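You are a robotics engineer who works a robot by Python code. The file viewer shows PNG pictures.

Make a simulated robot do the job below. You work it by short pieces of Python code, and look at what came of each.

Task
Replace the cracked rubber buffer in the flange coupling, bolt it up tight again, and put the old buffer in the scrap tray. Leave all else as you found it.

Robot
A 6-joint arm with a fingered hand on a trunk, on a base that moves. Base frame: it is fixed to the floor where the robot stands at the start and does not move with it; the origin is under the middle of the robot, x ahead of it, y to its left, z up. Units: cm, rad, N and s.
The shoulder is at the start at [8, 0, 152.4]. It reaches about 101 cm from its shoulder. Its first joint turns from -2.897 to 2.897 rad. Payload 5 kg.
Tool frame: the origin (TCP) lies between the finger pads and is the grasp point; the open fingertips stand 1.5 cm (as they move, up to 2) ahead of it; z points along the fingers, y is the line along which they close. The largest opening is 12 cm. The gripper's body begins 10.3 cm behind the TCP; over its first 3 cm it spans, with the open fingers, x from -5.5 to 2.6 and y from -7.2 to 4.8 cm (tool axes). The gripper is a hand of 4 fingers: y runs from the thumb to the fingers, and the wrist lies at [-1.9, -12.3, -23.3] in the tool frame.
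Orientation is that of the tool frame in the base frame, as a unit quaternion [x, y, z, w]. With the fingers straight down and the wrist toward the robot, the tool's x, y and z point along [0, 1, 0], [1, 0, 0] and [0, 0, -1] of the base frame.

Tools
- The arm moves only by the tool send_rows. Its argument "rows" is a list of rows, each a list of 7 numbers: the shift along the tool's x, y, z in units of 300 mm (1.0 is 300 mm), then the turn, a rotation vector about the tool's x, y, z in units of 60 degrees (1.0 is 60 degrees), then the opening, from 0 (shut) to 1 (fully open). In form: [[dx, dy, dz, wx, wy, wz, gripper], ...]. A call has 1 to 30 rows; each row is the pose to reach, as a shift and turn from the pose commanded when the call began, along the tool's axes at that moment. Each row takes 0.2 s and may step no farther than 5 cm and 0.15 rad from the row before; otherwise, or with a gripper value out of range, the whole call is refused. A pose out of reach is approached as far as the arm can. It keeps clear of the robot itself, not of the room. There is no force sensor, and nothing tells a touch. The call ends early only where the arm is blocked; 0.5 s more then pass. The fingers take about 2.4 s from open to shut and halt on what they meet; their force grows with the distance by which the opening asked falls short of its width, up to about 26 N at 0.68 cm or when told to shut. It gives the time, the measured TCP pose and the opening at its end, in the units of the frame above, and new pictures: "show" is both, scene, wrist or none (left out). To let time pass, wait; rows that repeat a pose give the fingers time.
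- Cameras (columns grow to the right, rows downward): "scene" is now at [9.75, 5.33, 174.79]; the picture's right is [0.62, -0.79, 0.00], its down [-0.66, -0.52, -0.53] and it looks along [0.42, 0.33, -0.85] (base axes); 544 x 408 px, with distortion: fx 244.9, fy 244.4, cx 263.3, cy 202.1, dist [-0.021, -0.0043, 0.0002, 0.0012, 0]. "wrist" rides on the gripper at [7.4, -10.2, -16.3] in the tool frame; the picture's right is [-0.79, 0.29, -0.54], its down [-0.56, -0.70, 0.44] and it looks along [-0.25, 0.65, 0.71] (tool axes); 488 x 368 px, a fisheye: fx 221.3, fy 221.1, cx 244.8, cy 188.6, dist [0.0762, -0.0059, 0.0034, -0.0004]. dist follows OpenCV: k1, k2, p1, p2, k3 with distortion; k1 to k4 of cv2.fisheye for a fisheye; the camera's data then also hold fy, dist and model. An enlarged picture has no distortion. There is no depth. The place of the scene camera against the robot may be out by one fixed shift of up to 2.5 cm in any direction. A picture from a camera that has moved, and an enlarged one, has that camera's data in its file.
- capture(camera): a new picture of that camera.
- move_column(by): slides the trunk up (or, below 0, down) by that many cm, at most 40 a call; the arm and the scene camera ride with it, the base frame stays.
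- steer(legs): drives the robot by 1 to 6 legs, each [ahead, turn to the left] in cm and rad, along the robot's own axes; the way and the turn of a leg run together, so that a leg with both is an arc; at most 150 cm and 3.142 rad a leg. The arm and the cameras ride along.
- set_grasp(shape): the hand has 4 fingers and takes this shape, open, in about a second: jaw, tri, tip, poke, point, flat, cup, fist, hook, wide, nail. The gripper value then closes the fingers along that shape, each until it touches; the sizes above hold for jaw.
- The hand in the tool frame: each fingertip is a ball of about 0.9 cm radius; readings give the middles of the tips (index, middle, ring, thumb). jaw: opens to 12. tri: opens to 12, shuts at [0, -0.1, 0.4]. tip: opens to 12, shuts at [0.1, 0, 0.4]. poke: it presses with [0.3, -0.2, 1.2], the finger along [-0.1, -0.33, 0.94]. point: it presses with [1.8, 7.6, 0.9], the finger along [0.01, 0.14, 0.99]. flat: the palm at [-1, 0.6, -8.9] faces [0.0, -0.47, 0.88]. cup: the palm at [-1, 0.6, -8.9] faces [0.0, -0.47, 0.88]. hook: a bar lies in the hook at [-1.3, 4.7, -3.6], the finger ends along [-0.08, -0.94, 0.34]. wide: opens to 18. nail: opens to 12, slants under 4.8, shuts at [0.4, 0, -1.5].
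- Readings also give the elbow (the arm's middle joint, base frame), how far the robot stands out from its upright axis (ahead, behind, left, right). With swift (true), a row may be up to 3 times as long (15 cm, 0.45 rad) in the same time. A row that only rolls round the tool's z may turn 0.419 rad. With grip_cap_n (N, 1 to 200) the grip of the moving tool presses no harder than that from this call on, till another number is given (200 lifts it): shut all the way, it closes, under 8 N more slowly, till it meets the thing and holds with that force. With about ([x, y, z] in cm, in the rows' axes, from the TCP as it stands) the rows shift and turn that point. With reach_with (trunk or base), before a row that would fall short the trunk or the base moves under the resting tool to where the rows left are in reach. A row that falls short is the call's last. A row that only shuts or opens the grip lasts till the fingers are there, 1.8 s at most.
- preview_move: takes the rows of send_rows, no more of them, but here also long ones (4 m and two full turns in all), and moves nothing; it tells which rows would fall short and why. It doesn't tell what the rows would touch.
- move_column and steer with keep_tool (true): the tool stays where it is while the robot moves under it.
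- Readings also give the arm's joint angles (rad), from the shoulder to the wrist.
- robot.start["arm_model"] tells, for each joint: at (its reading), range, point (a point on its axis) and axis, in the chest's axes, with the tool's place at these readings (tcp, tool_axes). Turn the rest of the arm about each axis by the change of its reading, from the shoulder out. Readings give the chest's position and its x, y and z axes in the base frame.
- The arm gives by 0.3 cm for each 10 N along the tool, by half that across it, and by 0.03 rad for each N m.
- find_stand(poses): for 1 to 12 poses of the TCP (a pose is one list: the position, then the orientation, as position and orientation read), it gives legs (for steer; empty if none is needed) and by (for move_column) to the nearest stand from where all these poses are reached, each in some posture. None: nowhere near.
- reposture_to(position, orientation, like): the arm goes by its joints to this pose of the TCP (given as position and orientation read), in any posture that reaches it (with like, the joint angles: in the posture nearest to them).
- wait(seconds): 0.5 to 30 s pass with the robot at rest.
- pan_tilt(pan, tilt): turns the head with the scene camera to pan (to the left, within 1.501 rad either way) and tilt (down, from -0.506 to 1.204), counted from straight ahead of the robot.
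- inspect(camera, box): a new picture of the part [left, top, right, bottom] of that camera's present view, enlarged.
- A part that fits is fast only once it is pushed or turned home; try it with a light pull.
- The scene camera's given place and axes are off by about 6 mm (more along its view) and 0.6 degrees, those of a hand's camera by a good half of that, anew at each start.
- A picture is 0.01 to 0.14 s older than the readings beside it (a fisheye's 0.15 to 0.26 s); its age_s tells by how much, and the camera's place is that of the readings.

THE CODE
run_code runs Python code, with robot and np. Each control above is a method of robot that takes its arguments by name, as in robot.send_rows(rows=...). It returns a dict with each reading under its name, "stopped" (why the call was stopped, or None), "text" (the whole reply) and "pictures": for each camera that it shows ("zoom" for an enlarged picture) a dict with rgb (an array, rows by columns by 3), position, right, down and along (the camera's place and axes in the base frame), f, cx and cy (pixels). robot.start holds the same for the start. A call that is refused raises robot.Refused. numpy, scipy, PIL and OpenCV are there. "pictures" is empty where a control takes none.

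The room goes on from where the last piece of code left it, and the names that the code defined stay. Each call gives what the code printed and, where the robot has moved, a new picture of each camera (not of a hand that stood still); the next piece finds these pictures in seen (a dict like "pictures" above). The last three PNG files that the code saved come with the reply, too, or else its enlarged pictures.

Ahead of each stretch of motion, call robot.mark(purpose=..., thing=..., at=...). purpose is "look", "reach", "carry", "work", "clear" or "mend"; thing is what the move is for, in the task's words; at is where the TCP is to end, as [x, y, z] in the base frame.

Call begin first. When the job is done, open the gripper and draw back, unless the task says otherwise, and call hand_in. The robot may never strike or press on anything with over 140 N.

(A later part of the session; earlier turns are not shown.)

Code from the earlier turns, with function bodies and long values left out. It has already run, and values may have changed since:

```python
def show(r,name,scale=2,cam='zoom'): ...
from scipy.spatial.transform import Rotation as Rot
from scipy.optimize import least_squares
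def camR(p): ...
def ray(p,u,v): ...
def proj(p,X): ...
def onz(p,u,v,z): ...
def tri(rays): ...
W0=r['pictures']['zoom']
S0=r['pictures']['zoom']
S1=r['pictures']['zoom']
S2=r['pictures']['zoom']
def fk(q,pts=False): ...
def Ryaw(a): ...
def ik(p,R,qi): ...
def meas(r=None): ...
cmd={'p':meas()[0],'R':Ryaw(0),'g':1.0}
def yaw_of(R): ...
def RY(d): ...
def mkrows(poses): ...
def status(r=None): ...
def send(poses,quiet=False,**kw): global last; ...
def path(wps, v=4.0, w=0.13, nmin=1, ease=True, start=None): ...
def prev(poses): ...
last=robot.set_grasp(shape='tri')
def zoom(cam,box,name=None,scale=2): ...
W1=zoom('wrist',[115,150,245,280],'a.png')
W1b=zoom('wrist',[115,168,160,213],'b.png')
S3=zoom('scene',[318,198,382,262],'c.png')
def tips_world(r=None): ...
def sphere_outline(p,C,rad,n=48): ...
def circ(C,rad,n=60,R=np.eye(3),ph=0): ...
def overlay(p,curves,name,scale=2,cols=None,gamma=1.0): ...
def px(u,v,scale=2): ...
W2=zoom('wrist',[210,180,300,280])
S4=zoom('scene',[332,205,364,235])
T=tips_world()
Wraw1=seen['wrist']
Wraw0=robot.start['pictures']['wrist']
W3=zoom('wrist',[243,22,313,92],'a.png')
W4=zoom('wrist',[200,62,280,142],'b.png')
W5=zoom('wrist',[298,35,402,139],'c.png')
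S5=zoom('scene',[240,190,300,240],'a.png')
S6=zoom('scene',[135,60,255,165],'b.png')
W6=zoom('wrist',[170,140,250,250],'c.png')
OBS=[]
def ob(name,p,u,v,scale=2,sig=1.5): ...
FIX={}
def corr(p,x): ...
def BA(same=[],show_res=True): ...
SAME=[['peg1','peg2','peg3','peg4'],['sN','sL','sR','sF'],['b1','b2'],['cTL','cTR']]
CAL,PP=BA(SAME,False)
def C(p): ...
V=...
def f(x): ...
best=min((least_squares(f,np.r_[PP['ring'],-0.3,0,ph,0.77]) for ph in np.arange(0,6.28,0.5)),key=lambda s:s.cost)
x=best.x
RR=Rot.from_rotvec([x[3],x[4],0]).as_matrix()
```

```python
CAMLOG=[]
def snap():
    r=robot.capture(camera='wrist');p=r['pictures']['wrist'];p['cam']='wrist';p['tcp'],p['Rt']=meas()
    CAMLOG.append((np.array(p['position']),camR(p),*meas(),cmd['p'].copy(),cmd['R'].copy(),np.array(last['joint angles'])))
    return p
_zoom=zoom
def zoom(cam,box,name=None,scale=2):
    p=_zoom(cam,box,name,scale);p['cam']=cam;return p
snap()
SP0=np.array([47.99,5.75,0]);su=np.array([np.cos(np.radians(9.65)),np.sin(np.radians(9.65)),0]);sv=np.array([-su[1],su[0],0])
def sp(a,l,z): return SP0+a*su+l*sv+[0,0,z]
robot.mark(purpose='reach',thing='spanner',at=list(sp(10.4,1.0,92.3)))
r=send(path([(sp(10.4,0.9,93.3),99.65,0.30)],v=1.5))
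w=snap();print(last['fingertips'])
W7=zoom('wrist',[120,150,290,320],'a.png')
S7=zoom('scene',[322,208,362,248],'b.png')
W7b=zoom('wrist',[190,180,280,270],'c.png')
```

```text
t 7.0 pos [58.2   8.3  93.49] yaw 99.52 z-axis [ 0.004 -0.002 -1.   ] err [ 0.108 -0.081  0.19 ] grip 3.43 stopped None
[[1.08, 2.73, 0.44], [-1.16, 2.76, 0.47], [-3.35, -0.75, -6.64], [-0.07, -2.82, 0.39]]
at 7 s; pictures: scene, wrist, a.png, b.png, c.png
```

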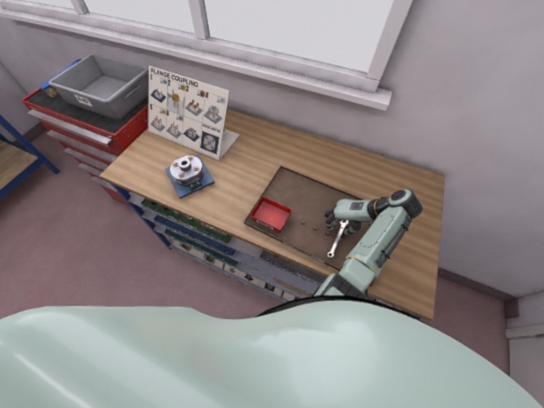

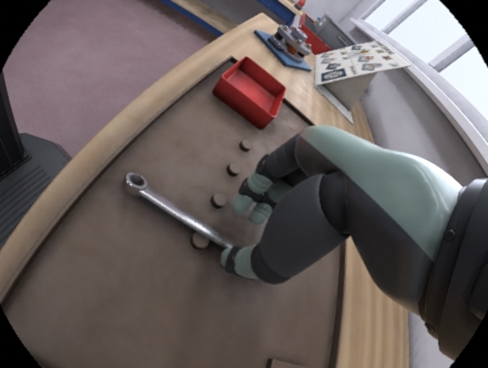

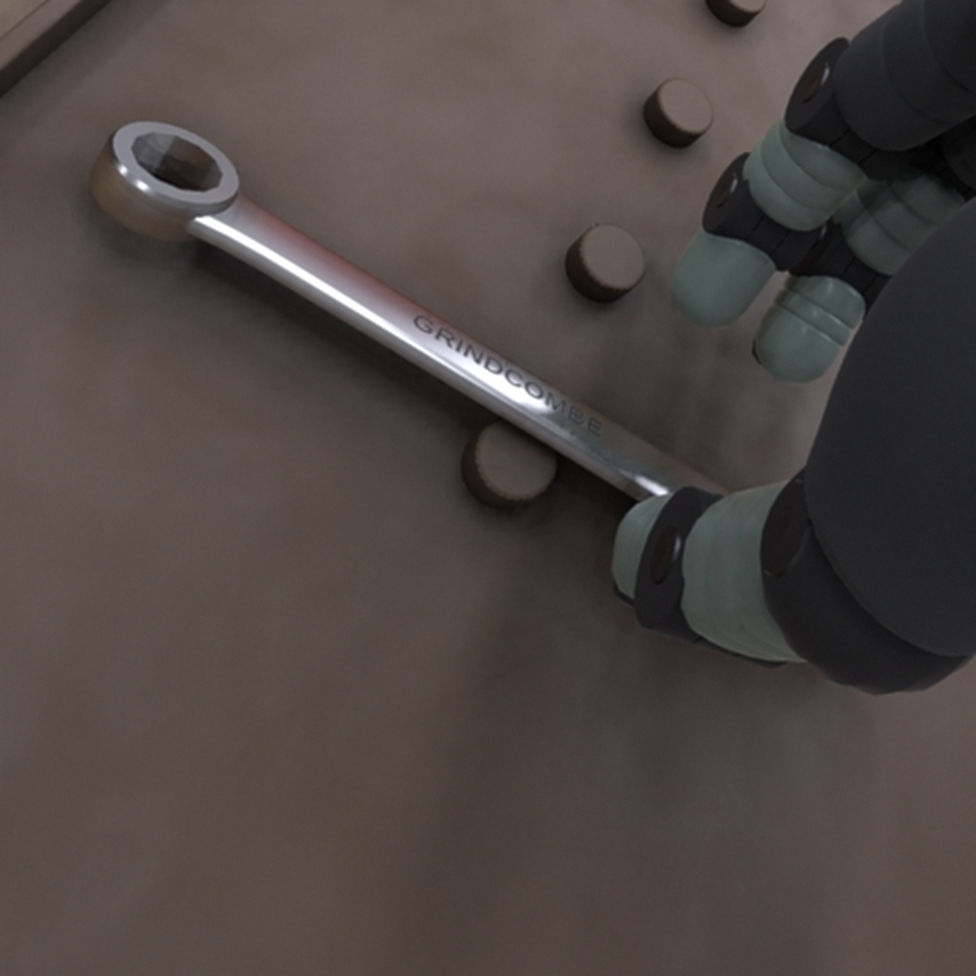

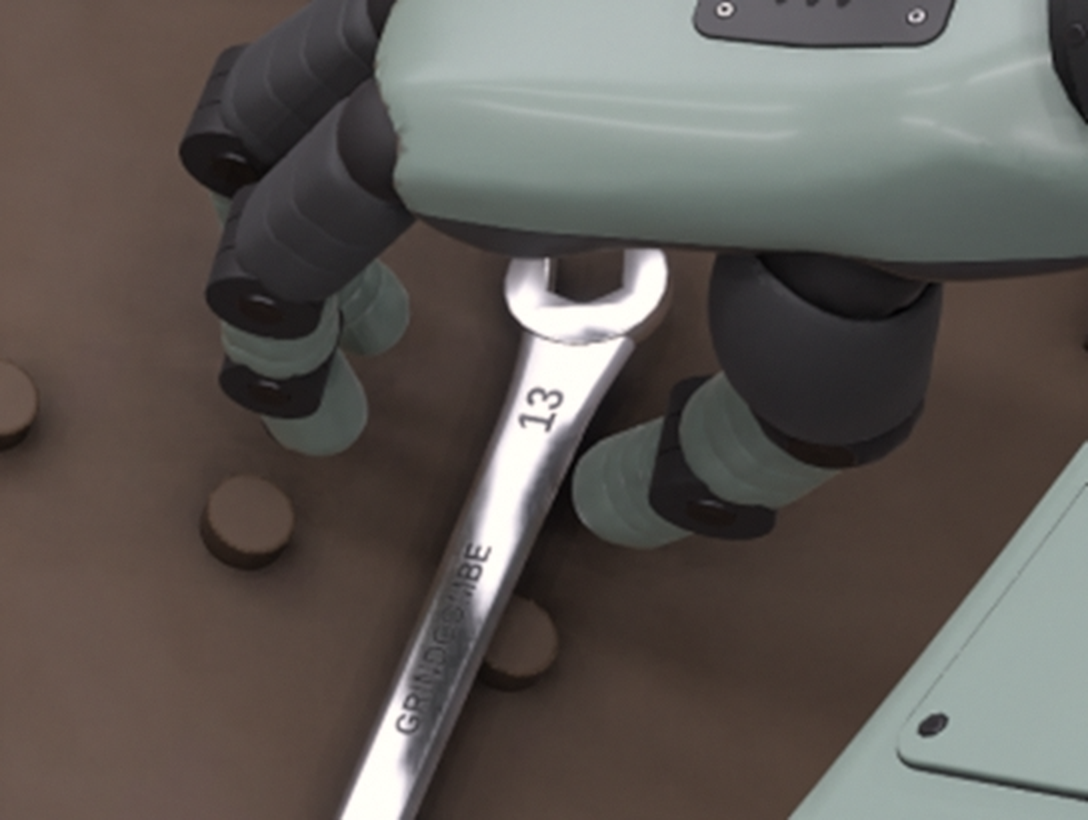

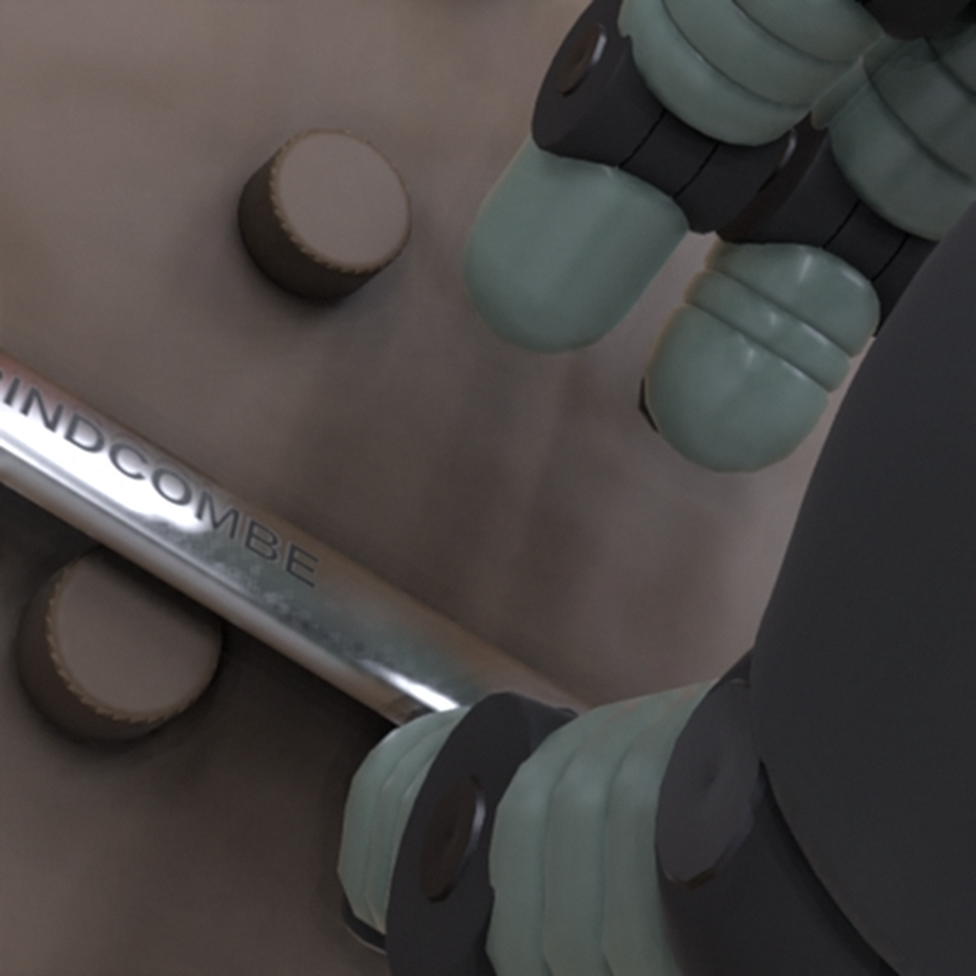

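```python
CAMLOG.insert(0,(np.array(Wraw0['position']),camR(Wraw0),*meas(robot.start),meas(robot.start)[0],Ryaw(0),np.array(robot.start['joint angles'])))
for cp,cR,p,R,pc,Rc,q in CAMLOG:
    pf,Rf=fk(q);pf=pf+[0,0,152.39]
    print('meas',R.T@(cp-p),'cmd',Rc.T@(cp-pc),'fk',Rf.T@(cp-pf))
    print('   rot meas',Rot.from_matrix(R.T@cR).as_rotvec().round(4),'cmd',Rot.from_matrix(Rc.T@cR).as_rotvec().round(4),'fk',Rot.from_matrix(Rf.T@cR).as_rotvec().round(4), 'fk-meas',pf-p)
for i in range(3):
    r=robot.capture(camera='wrist');print({k:v for k,v in r.items() if k not in('pictures','text')},r['pictures']['wrist']['position'])
ob('peg3',W7b,341,200,sig=2);ob('peg4',W7b,136,640,sig=3);ob('peg2',W7,683,108);ob('ring',W7,176,162);ob('E',W7b,301,568);ob('G',W7,426,325)
CAL,PP=BA(SAME)
```

```text
meas [  7.306 -10.27  -16.199] cmd [  7.26 -10.27 -16.22] fk [  7.32  -10.241 -16.172]
   rot meas [-0.612  0.838  2.453] cmd [-0.609  0.839  2.455] fk [-0.61   0.839  2.454] fk-meas [-0.029 -0.054  0.046]
meas [  7.327 -10.201 -16.386] cmd [  7.332 -10.312 -16.33 ] fk [  7.326 -10.202 -16.327]
   rot meas [-0.611  0.839  2.455] cmd [-0.615  0.838  2.453] fk [-0.611  0.839  2.454] fk-meas [ 0.006 -0.006  0.057]
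meas [  7.47  -10.242 -15.985] cmd [  7.462 -10.285 -16.17 ] fk [  7.455 -10.209 -16.176]
   rot meas [-0.607  0.841  2.454] cmd [-0.612  0.837  2.454] fk [-0.606  0.84   2.451] fk-meas [ 0.013 -0.037 -0.185]
{'stopped': None, 'taken': ''} [ 52.46  -3.01 109.47]
{'stopped': None, 'taken': ''} [ 52.46  -3.01 109.47]
{'stopped': None, 'taken': ''} [ 52.46  -3.01 109.47]
cal [-0.298  0.066 -0.891 -0.005 -0.001 -0.004 -0.128  0.774 -0.788  0.003 -0.002 -0.003] 
sd [0.583 0.448 1.134 0.004 0.005 0.004 0.282 0.416 0.667 0.003 0.003 0.004]
E [56.701  6.676 91.116] [0.235 0.388 0.622] [0.6, 2.0, 1.4]
G [52.93   5.984 91.154] [0.238 0.394 0.618] [0.4, 1.2, 1.7]
b1 [37.558 65.851 92.764] [0.244 0.18  0.619] [0.5, 0.7, 0.8]
b2 [40.229 64.846 92.763] [0.224 0.17  0.619] [0.7, 0.9, 0.4]
cBR [56.192 68.675 89.962] [0.159 0.258 0.636] [0.2, 0.3]
cBack [75.254 72.481 89.816] [0.219 0.334 0.652] [0.2, 0.2]
cTL [ 62.878 113.252 116.324] [0.361 0.669 0.69 ] [0.3, 1.1]
cTR [ 71.114  71.769 116.326] [0.206 0.322 0.689] [0.2, 0.6]
cw1 [58.686 77.026 97.151] [0.21  0.251 0.633] [0.2, 0.4]
cw2 [59.262 73.677 97.168] [0.194 0.231 0.632] [0.1, 0.1]
cw3 [56.966 76.695 94.202] [0.164 0.246 0.63 ] [0.7, 0.3, 0.6]
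cw4 [57.635 73.38  94.197] [0.146 0.225 0.628] [0.2, 0.3, 0.1]
hub [41.462 72.301 98.895] [0.237 0.209 0.626] [0.6, 0.7, 1.1]
matFL [38.691 38.273 91.338] [0.227 0.174 0.601] [0.5, 0.3]
peg1 [53.196 20.414 90.843] [0.182 0.3   0.601] [0.6, 0.8]
peg2 [54.034 15.38  90.84 ] [0.201 0.32  0.601] [2.3, 0.3, 2.1]
peg3 [54.92  10.352 90.839] [0.219 0.347 0.601] [2.6, 0.3, 1.0]
peg4 [55.912  5.254 90.837] [0.24  0.387 0.602] [1.3, 1.3, 1.8]
ring [47.917  5.185 91.413] [0.257 0.4   0.617] [2.5, 0.5, 5.2]
sF [45.832 74.277 97.439] [0.211 0.24  0.625] [0.5, 1.0]
sL [39.556 76.593 97.445] [0.265 0.237 0.624] [0.6, 0.8]
sN [37.187 70.222 97.439] [0.259 0.201 0.624] [0.6, 0.1, 0.7]
sR [43.51  67.955 97.443] [0.211 0.183 0.624] [0.9, 0.4, 0.4]
at 7 s; pictures: none, as the robot has not moved
```

```python
def BA(same=[],show_res=True,extra=None):
    names=sorted({o[0] for o in OBS if o[0] not in FIX})
    X0=np.array([tri([ray(o[1],o[2],o[3]) for o in OBS if o[0]==n])[0] for n in names])
    key=lambda p:(p['cam'],)+tuple(np.round(p['position'],2))
    st=sorted({key(o[1]) for o in OBS});si=np.array([st.index(key(o[1])) for o in OBS]);ns=len(st)
    Rm=np.array([camR(o[1]) for o in OBS]);Pm=np.array([o[1]['position'] for o in OBS]);sg=np.array([o[4] for o in OBS])
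    loc=np.array([camR(o[1]).T@ray(o[1],o[2],o[3])[1] for o in OBS]);ci=np.array([o[1]['cam']=='wrist' for o in OBS]).astype(int)
    n0=12+6*ns
    def f(x):
        P=dict(zip(names,x[n0:].reshape(-1,3)));P.update(FIX)
        e=x[:12].reshape(2,6)[ci]+x[12:n0].reshape(-1,6)[si]
        X=np.array([P[o[0]] for o in OBS])
        d=np.einsum('nji,nj->ni',Rm,X-Pm)-e[:,:3];d=Rot.from_rotvec(-e[:,3:]).apply(d);d/=np.linalg.norm(d,axis=1)[:,None]
        res=list(((d-loc)/sg[:,None]).ravel())
        res+=list(x[:3]/1.2)+list(x[3:6]/0.008)+list(x[6:9]/0.22)+list(x[9:12]/0.005)+list((x[12:n0].reshape(-1,6)/([0.07]*3+[0.002]*3)).ravel())
        for g in same:
            z=np.array([P[n][2] for n in g]);res+=list((z-z.mean())/0.02)
        if extra: res+=list(extra(P))
        return np.array(res)
    s=least_squares(f,np.r_[np.zeros(n0),X0.ravel()],x_scale='jac')
    Cv=np.linalg.inv(s.jac.T@s.jac);sd=np.sqrt(np.diag(Cv))
    P=dict(zip(names,s.x[n0:].reshape(-1,3)))
    print('cal',s.x[:12].tolist().__class__(np.round(s.x[:12],4).tolist()),'\nsd',np.round(sd[:12],4).tolist(),'cost',s.cost)
    if show_res:
        for i,n in enumerate(names): print(n,P[n],sd[n0+3*i:n0+3+3*i],[round(float(np.linalg.norm(s.fun[3*j:3*j+3])),1) for j,o in enumerate(OBS) if o[0]==n])
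    return s.x[:12],P
CAL,PP=BA(SAME)
r=send([(sp(10.4,1.0,93.05),RY(99.65),0.25),(sp(10.4,1.1,92.85),RY(99.65),0.20),(sp(10.4,1.1,92.6),RY(99.65),0.16)])
w=snap();print(last['fingertips'])
W8=zoom('wrist',[110,140,290,320],'a.png')
S8=zoom('scene',[318,212,366,260],'b.png')
```

```text
cal [-0.435, -0.3774, 0.1014, -0.0053, -0.0008, -0.001, -0.0096, 0.0484, -0.0338, 0.0031, 0.0058, -0.0007] 
sd [0.5842, 0.4723, 0.451, 0.0048, 0.0053, 0.0033, 0.1964, 0.1936, 0.2084, 0.0029, 0.0031, 0.003] cost 9.866528581292282
E [56.357  7.26  92.007] [0.162 0.204 0.305] [0.7, 0.6, 0.4]
G [52.739  6.63  91.955] [0.162 0.202 0.299] [1.0, 0.3, 0.8]
b1 [37.856 65.659 93.37 ] [0.173 0.167 0.308] [0.3, 0.3, 0.6]
b2 [40.48  64.66  93.369] [0.17  0.166 0.308] [0.3, 0.3, 0.2]
cBR [56.152 68.351 90.667] [0.185 0.256 0.354] [0.1, 0.1]
cBack [74.86  71.978 90.599] [0.24  0.311 0.383] [0.1, 0.1]
cTL [ 62.841 112.173 116.67 ] [0.314 0.521 0.329] [0.3, 0.4]
cTR [ 70.794  71.266 116.67 ] [0.214 0.299 0.327] [0.1, 0.1]
cw1 [58.627 76.549 97.706] [0.235 0.213 0.336] [0.0, 0.0]
cw2 [59.192 73.264 97.728] [0.225 0.206 0.337] [0.0, 0.1]
cw3 [56.928 76.217 94.846] [0.182 0.208 0.33 ] [0.2, 0.2, 0.1]
cw4 [57.581 72.964 94.838] [0.174 0.202 0.328] [0.1, 0.1, 0.1]
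hub [41.687 71.991 99.39 ] [0.181 0.171 0.3  ] [0.8, 0.5, 0.8]
matFL [38.894 38.507 91.851] [0.159 0.18  0.276] [0.5, 0.3]
peg1 [53.036 20.738 91.527] [0.141 0.192 0.275] [0.1, 0.1]
peg2 [53.866 15.83  91.524] [0.146 0.186 0.275] [0.8, 0.3, 1.2]
peg3 [54.719 10.943 91.53 ] [0.153 0.186 0.276] [0.6, 0.7, 0.7]
peg4 [55.621  5.989 91.527] [0.163 0.192 0.276] [0.2, 0.1, 0.2]
ring [47.893  5.89  92.123] [0.172 0.2   0.285] [1.0, 0.1, 0.7]
sF [45.999 73.92  97.967] [0.178 0.197 0.302] [0.5, 0.5]
sL [39.813 76.192 97.971] [0.193 0.18  0.301] [0.5, 0.5]
sN [37.484 69.965 97.962] [0.182 0.166 0.3  ] [0.6, 0.2, 0.8]
sR [43.698 67.716 97.969] [0.172 0.166 0.301] [0.5, 0.4, 0.3]
t 8.1 pos [58.05  8.49 92.43] yaw 99.52 z-axis [ 0.004 -0.002 -1.   ] err [-0.008 -0.088 -0.17 ] grip 2.28 stopped None
[[1.03, 1.73, 0.32], [-1.21, 1.88, 0.29], [-3.3, -0.8, -6.67], [0.07, -1.26, 0.01]]
at 8 s; pictures: scene, wrist, a.png, b.png
```

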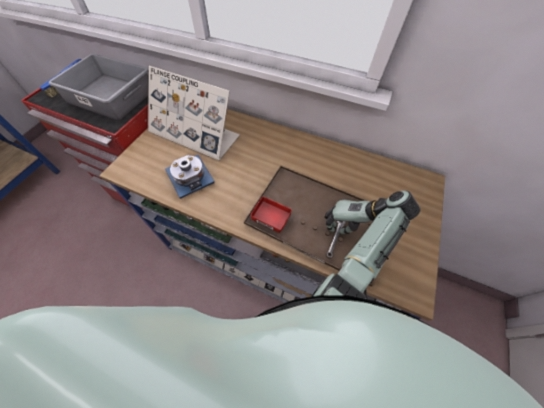

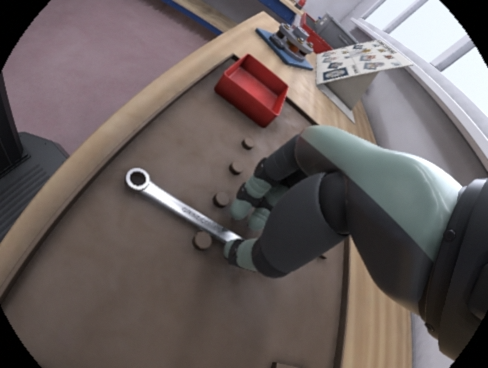

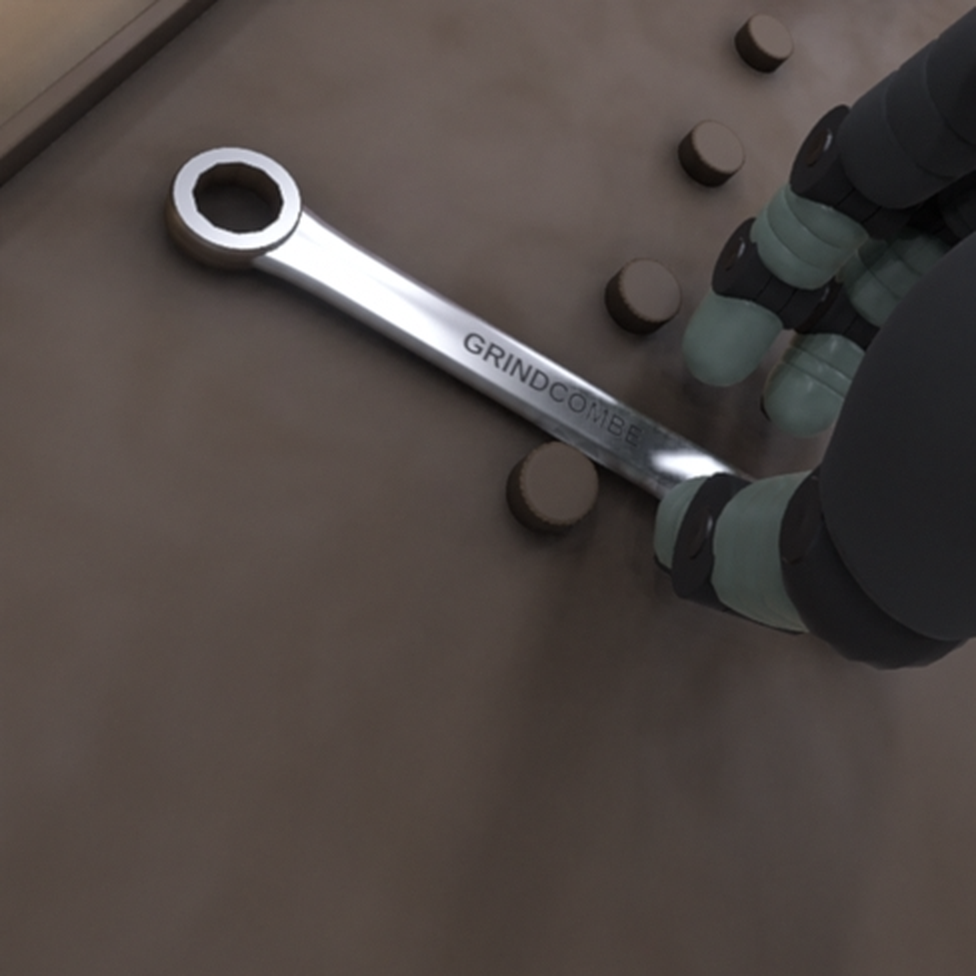

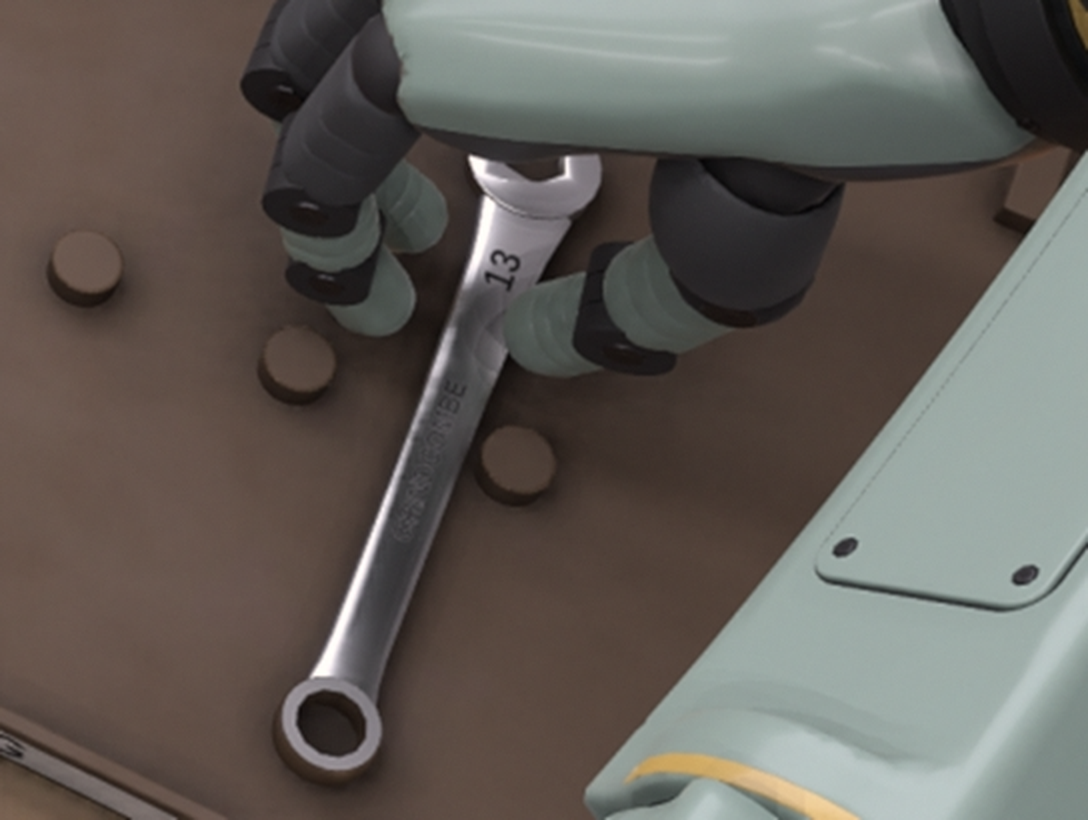

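```python
W8b=zoom('wrist',[116,158,160,202],'a.png')
ob('ring2',W8,237,198);ob('ring2',S8,331,722);ob('peg4',W8,558,480);ob('peg3',W8,648,289);ob('peg2',W8,716,148);ob('peg1',W8,768,38)
ob('peg4',S8,519,459);ob('peg3',S8,299,359);ob('peg2',S8,87,262);ob('G2',W8,476,345);ob('E2',W8,633,434);ob('G2',S8,403,530,sig=4);ob('E2',S8,455,389,sig=4)
OBS[:]=[o for o in OBS if not(o[0]=='peg4' and o[1] is not W8 and o[1] is not S8)]
CAL,PP=BA(SAME,False)
for k in('ring2','G2','E2','peg4','peg3'): print(k,PP[k],(PP[k]-SP0)@su,(PP[k]-SP0)@sv)
zs=PP['ring2'][2]-0.42
for a,b in [((312,680),(378,700)),((360,560),(415,580)),((420,400),(478,420)),((455,295),(510,330)),((480,200),(572,222))]:
    A=onz(C(S8),*px(*a),zs);B=onz(C(S8),*px(*b),zs);print('along %.2f %.2f lat %.2f %.2f'%((A-SP0)@su,(B-SP0)@su,(A-SP0)@sv,(B-SP0)@sv))
for t in tips_world(): print((t-SP0)@su,(t-SP0)@sv,t[2])
```

```text
cal [-0.404, -0.221, 0.1459, -0.0043, -0.0015, -0.0005, -0.009, 0.0854, -0.0636, 0.0033, 0.0062, -0.0003] 
sd [0.58, 0.4596, 0.4424, 0.0047, 0.0053, 0.0032, 0.1961, 0.1926, 0.2076, 0.0029, 0.003, 0.003] cost 13.26695528646939
ring2 [47.807  6.166 91.577] -0.11066036786802495 0.44067151527975507
G2 [52.689  7.173 91.304] 4.870857436072556 0.6149605272090694
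E2 [56.264  7.918 91.371] 8.520125147804565 0.7501495790480344
peg4 [55.548  6.027 91.455] 7.49716215294344 -0.9941133175693909
peg3 [54.695 10.932 91.453] 7.478530428660248 3.984338311582189
along 0.83 1.08 lat 1.06 -0.31
along 3.86 4.00 lat 1.11 -0.08
along 8.03 8.18 lat 1.26 -0.01
along 10.81 10.58 lat 1.45 0.09
along 13.33 13.79 lat 1.75 -0.25
9.352186758867608 2.746497042661295 92.10204973908561
11.592396928255587 2.8914066699142036 92.14025441026753
13.649639582675242 0.22284267526058807 99.11439370248667
10.30408148780634 -0.24497498587115393 92.42266091719178
at 8 s; pictures: a.png
```

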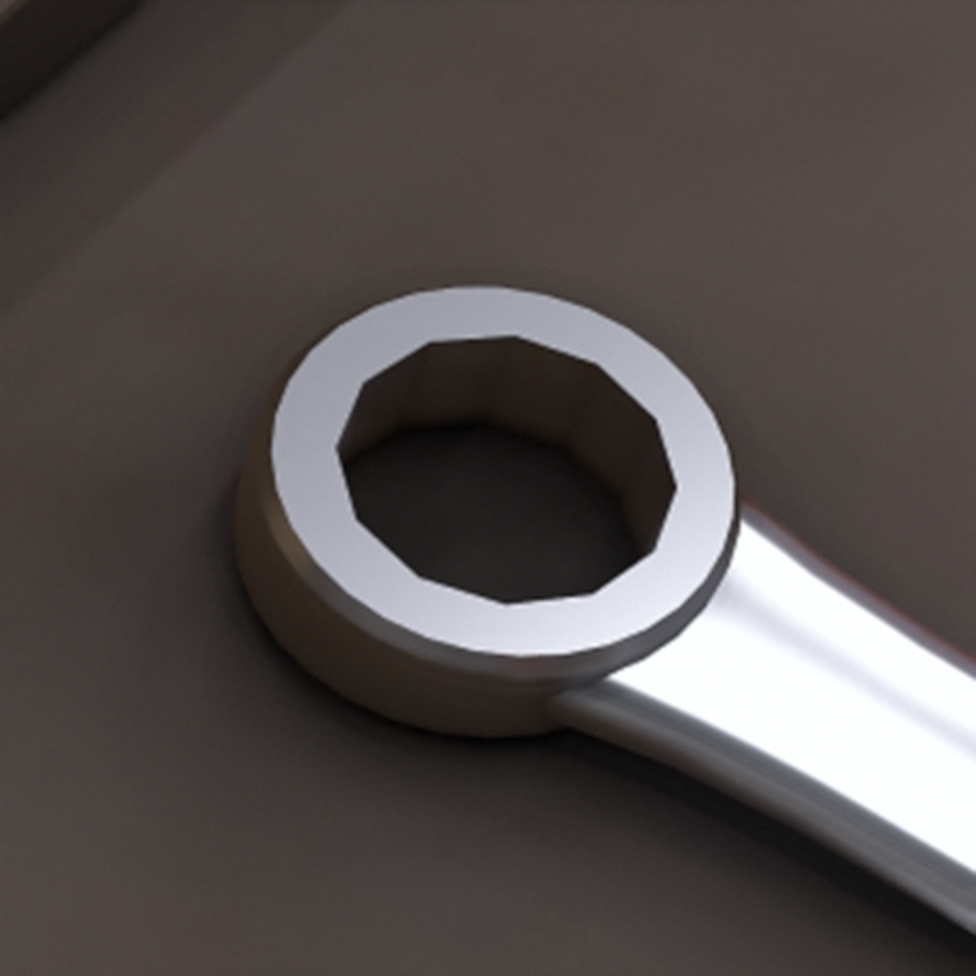

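```python
yS=100.6
r=send([(sp(10.4,0.85,92.55),RY(100),0.22),(sp(10.4,0.8,92.2),RY(yS),0.22),(sp(10.4,0.8,91.9),RY(yS),0.22)])
w=snap();print(last['fingertips'],last['joint angles'],'fk',fk(np.array(last['joint angles']))[0]+[0,0,152.39],'cam',w['position']-cmd['R']@np.array([7.35,-10.25,-16.25]))
W9=zoom('wrist',[190,180,280,270],'a.png')
S9=zoom('scene',[326,213,354,241],'b.png')
```

```text
t 9.2 pos [58.12  8.23 92.19] yaw 100.55 z-axis [ 0.006  0.001 -1.   ] err [ 0.011 -0.052  0.29 ] grip 2.64 stopped None
[[1.21, 2.04, 0.45], [-1.11, 2.26, 0.46], [-3.41, -0.79, -6.47], [0.01, -2.44, 0.31]] [0.065, 0.421, 0.0, 1.222, 0.639, -1.773, -1.728] fk [58.2    8.215 92.107] cam [58.009  8.357 92.09 ]
at 9 s; pictures: scene, wrist, a.png, b.png
```

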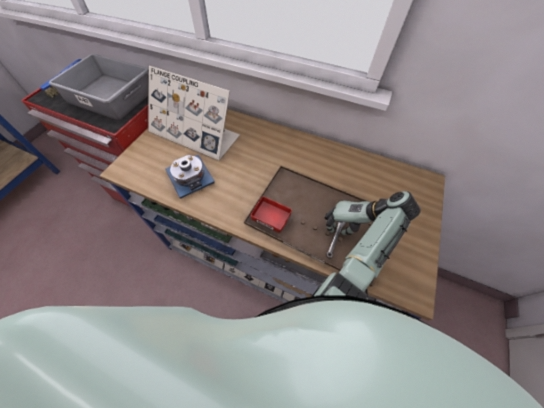

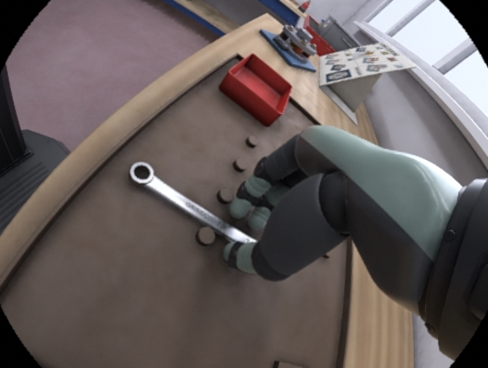

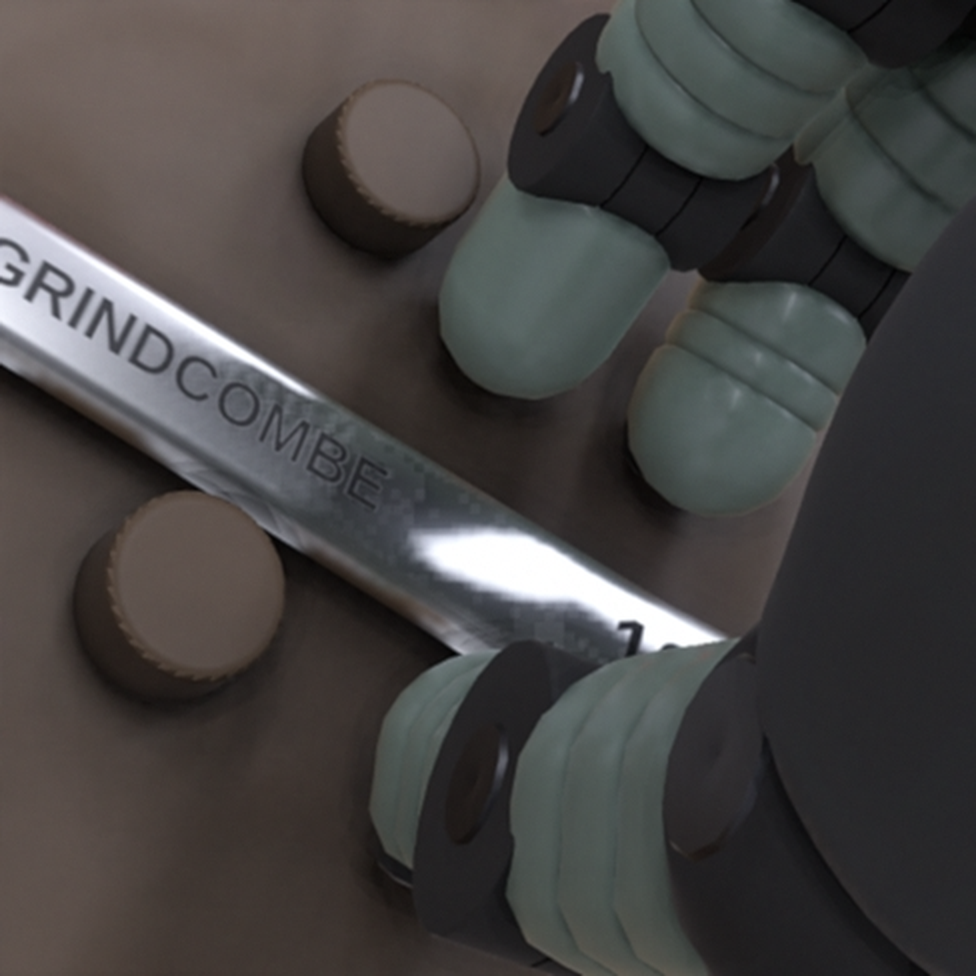

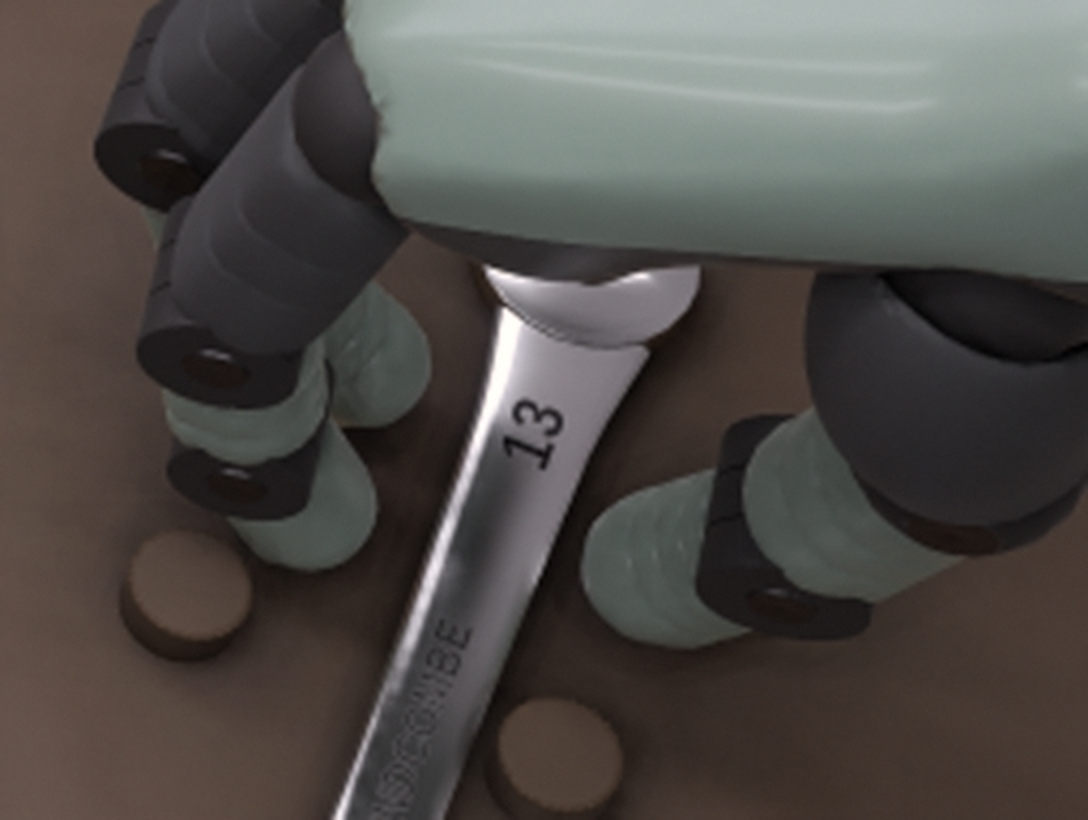

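```python
CM=np.array([7.35,-10.25,-16.25])
def rep():
    w=snap();print('tips',last['fingertips'],'cam-derived',w['position']-cmd['R']@CM);return w
r=send([(sp(10.4,0.8,91.95),RY(yS),0.15),(sp(10.4,0.8,91.95),RY(yS),0.0),(sp(10.4,0.8,91.95),RY(yS),0.0)])
print(r['text']);rep()
W10=zoom('wrist',[110,140,290,320],'a.png')
S10=zoom('scene',[326,213,354,241],'b.png')
```

```text
t 10.7 pos [58.1   8.23 92.14] yaw 100.55 z-axis [ 0.006  0.001 -1.   ] err [-0.009 -0.052  0.19 ] grip 1.38 stopped None
time_s: 10.7
position: [58.1, 8.23, 92.14]
orientation: [-0.092, 0.996, 0.0, 0.003]
grip_width: 1.38
shape: tri
fingertips: [[1.02, 0.91, 0.16], [-1.16, 1.28, 0.17], [-3.23, -0.62, -7.58], [0.05, -0.56, 0.02]]
joint angles: [0.065, 0.421, 0.0, 1.222, 0.639, -1.773, -1.73]
elbow: [27.94, -1.2, 116.74]
joints allow a turn about the tool's z of: [3.665, -1.222]
trunk travel left (down, up): [-80.3, 3.7]
robot x, y, heading: [-0.0, 0.32, -0.001]
stands out: [66.5, 29.6, 33.8, 33.8]
chest position: [-0.23, -0.12, 152.28]
chest axes: [[1.0, 0.0, 0.0004], [0.0, 1.0, 0.0], [-0.0004, 0.0, 1.0]]
head pan, tilt: [0.667, 1.007]
tips [[1.02, 0.91, 0.16], [-1.16, 1.28, 0.17], [-3.23, -0.62, -7.58], [0.05, -0.56, 0.02]] cam-derived [57.939  8.267 92.09 ]
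at 11 s; pictures: scene, wrist, a.png, b.png
```

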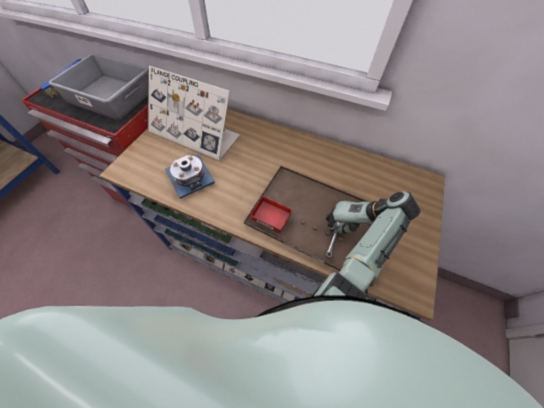

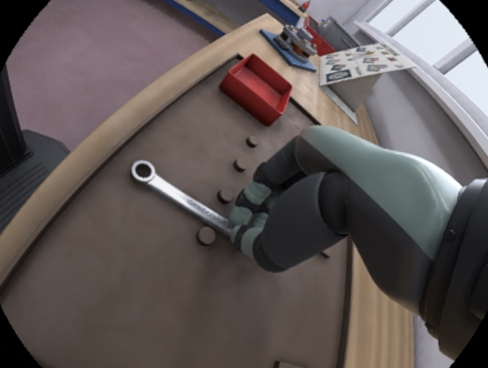

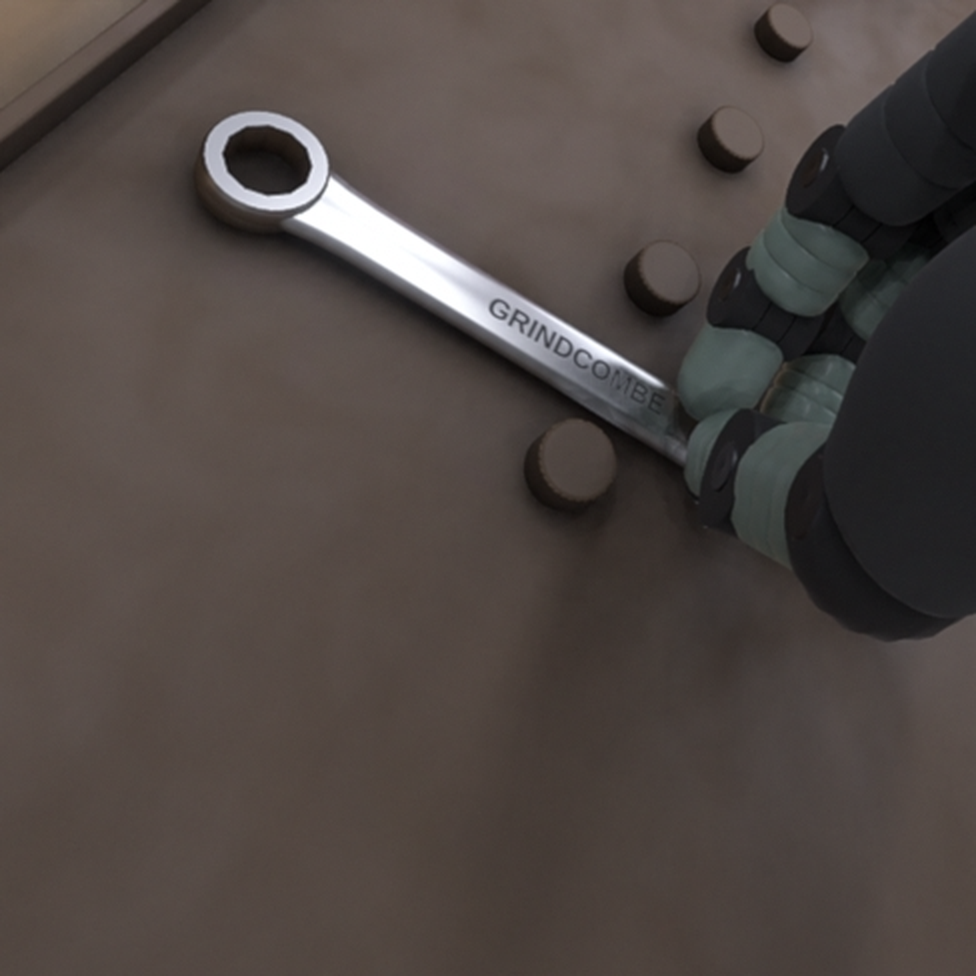

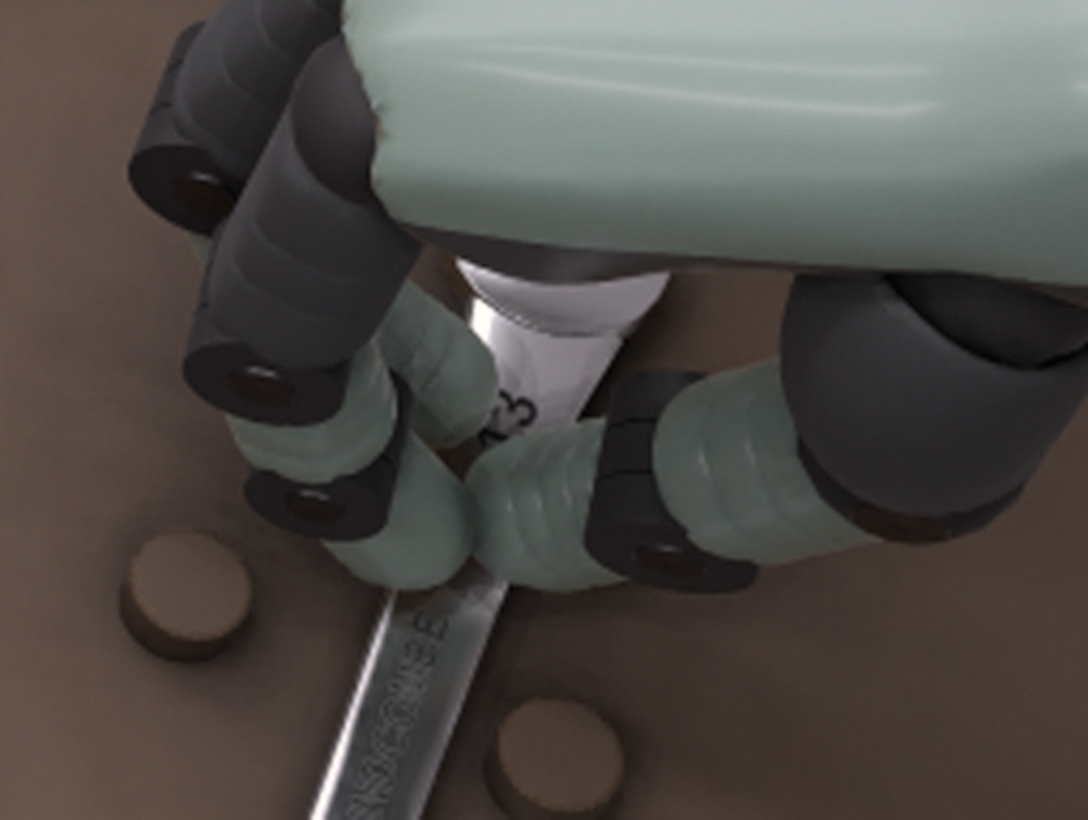

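```python
robot.mark(purpose='carry',thing='spanner',at=list(sp(10.4,0.8,95)))
r=send([(sp(10.4,0.8,z),RY(yS),0.0) for z in(92.3,92.9,93.7,94.5,95)])
rep()
W11=zoom('wrist',[110,140,290,320],'a.png')
S11=zoom('scene',[318,205,370,260],'b.png')
```

```text
t 12.2 pos [58.02  8.22 94.99] yaw 100.55 z-axis [ 0.006 -0.001 -1.   ] err [-0.089 -0.062 -0.01 ] grip 1.32 stopped None
tips [[1.15, 1.01, 0.24], [-1.23, 0.66, 0.05], [-3.31, -0.49, -7.71], [0.12, -0.12, -0.34]] cam-derived [57.839  8.307 94.98 ]
at 12 s; pictures: scene, wrist, a.png, b.png
```

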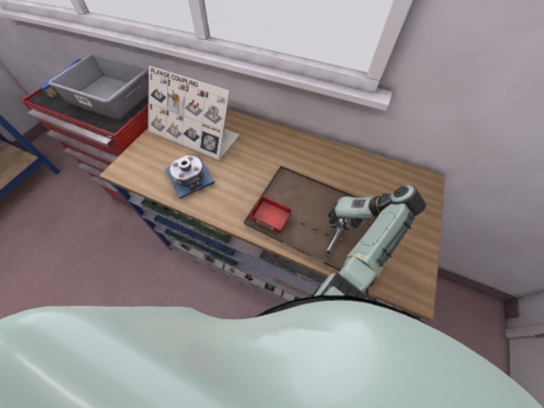

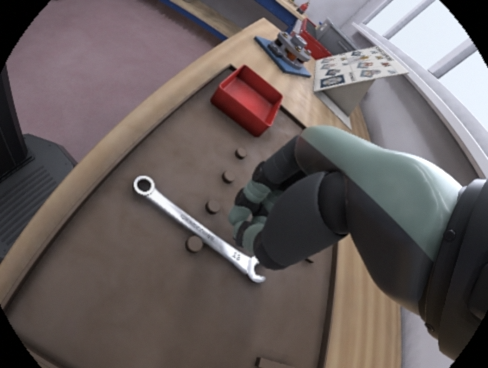

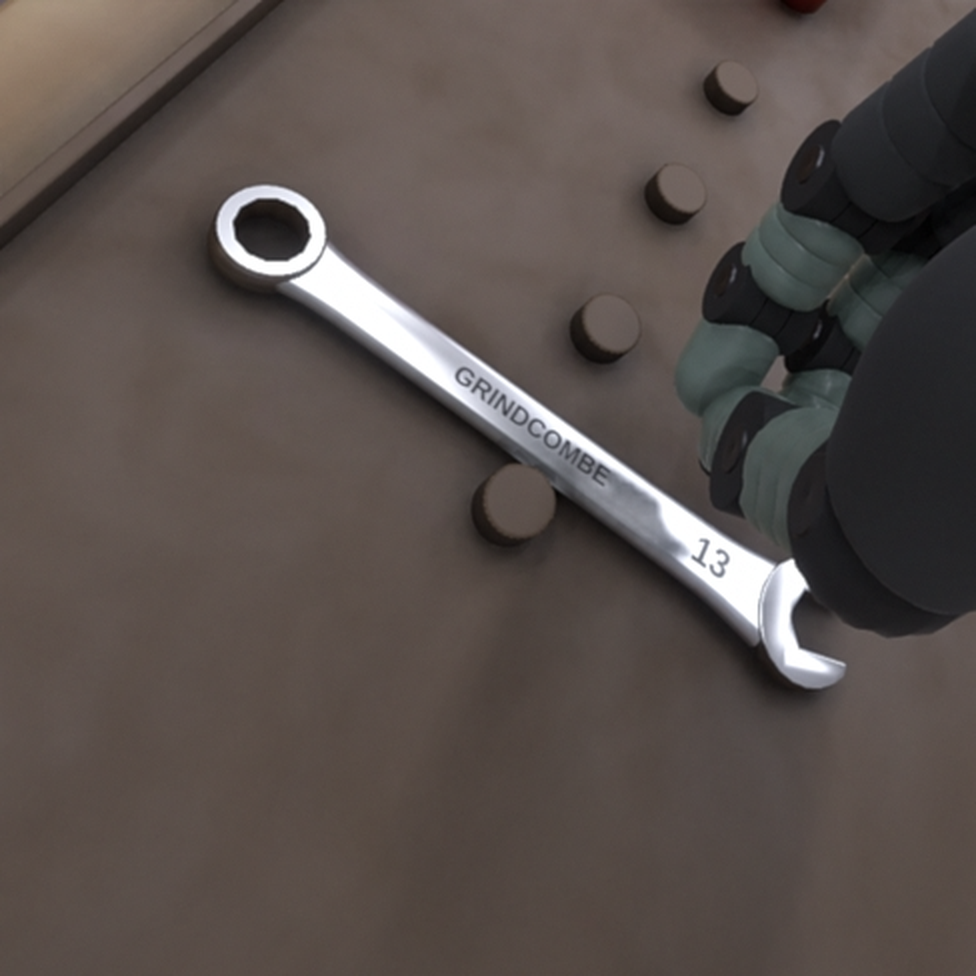

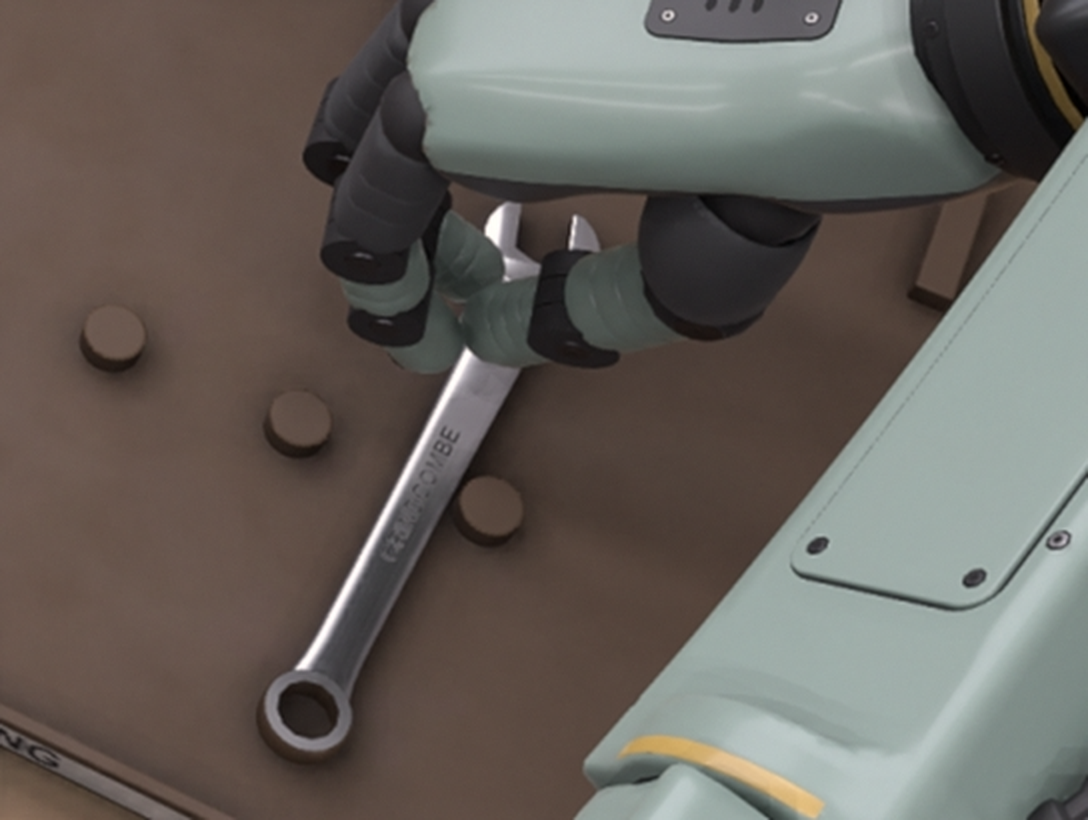

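```python
ZM=90.8
def al(P): return round(float((P-SP0)@su),2),round(float((P-SP0)@sv),2)
print('ring',al(onz(C(W11),*px(272,230),91.58)),al(onz(C(S11),*px(307,711),91.58)))
print('G,E',al(onz(C(W11),*px(466,379),91.33)),al(onz(C(W11),*px(600,475),91.33)),'13',al(onz(C(W11),*px(712,558),91.33)))
print('peg4',al(onz(C(W11),*px(518,499),91.455)))
robot.mark(purpose='mend',thing='spanner',at=list(sp(9.8,0.6,91)))
last=robot.set_grasp(shape='nail');cmd['g']=1.0;print(last['fingertips']);status()
r=send([(sp(9.8,0.6,94.6),RY(96),0.6),(sp(9.8,0.6,94.2),RY(96),0.22),(sp(9.8,0.6,94.2),RY(96),0.22)])
rep()
W12=zoom('wrist',[180,170,290,280],'a.png')
S12=zoom('scene',[324,208,358,242],'b.png')
```

```text
ring (0.22, 1.12) (0.27, 1.07)
G,E (5.19, 0.76) (8.85, 0.53) 13 (12.13, 0.26)
peg4 (7.41, -0.99)
[[0.14, 6.38, 0.47], [-1.12, -0.47, -5.46], [-3.3, -0.82, -6.51], [0.03, -6.58, 0.3]]
t 13.3 pos [58.03  8.21 94.98] yaw 100.55 z-axis [ 0.006 -0.001 -1.   ] err [-0.079 -0.072 -0.02 ] grip 11.12 stopped None
t 14.5 pos [57.56  8.09 94.25] yaw 95.96 z-axis [ 0.002 -0.002 -1.   ] err [0.009 0.106 0.05 ] grip 4.85 stopped None
tips [[0.12, 3.46, -1.08], [-1.08, -0.4, -5.45], [-3.3, -0.82, -6.51], [0.18, -3.62, -1.2]] cam-derived [57.498  7.962 94.32 ]
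at 15 s; pictures: scene, wrist, a.png, b.png
```

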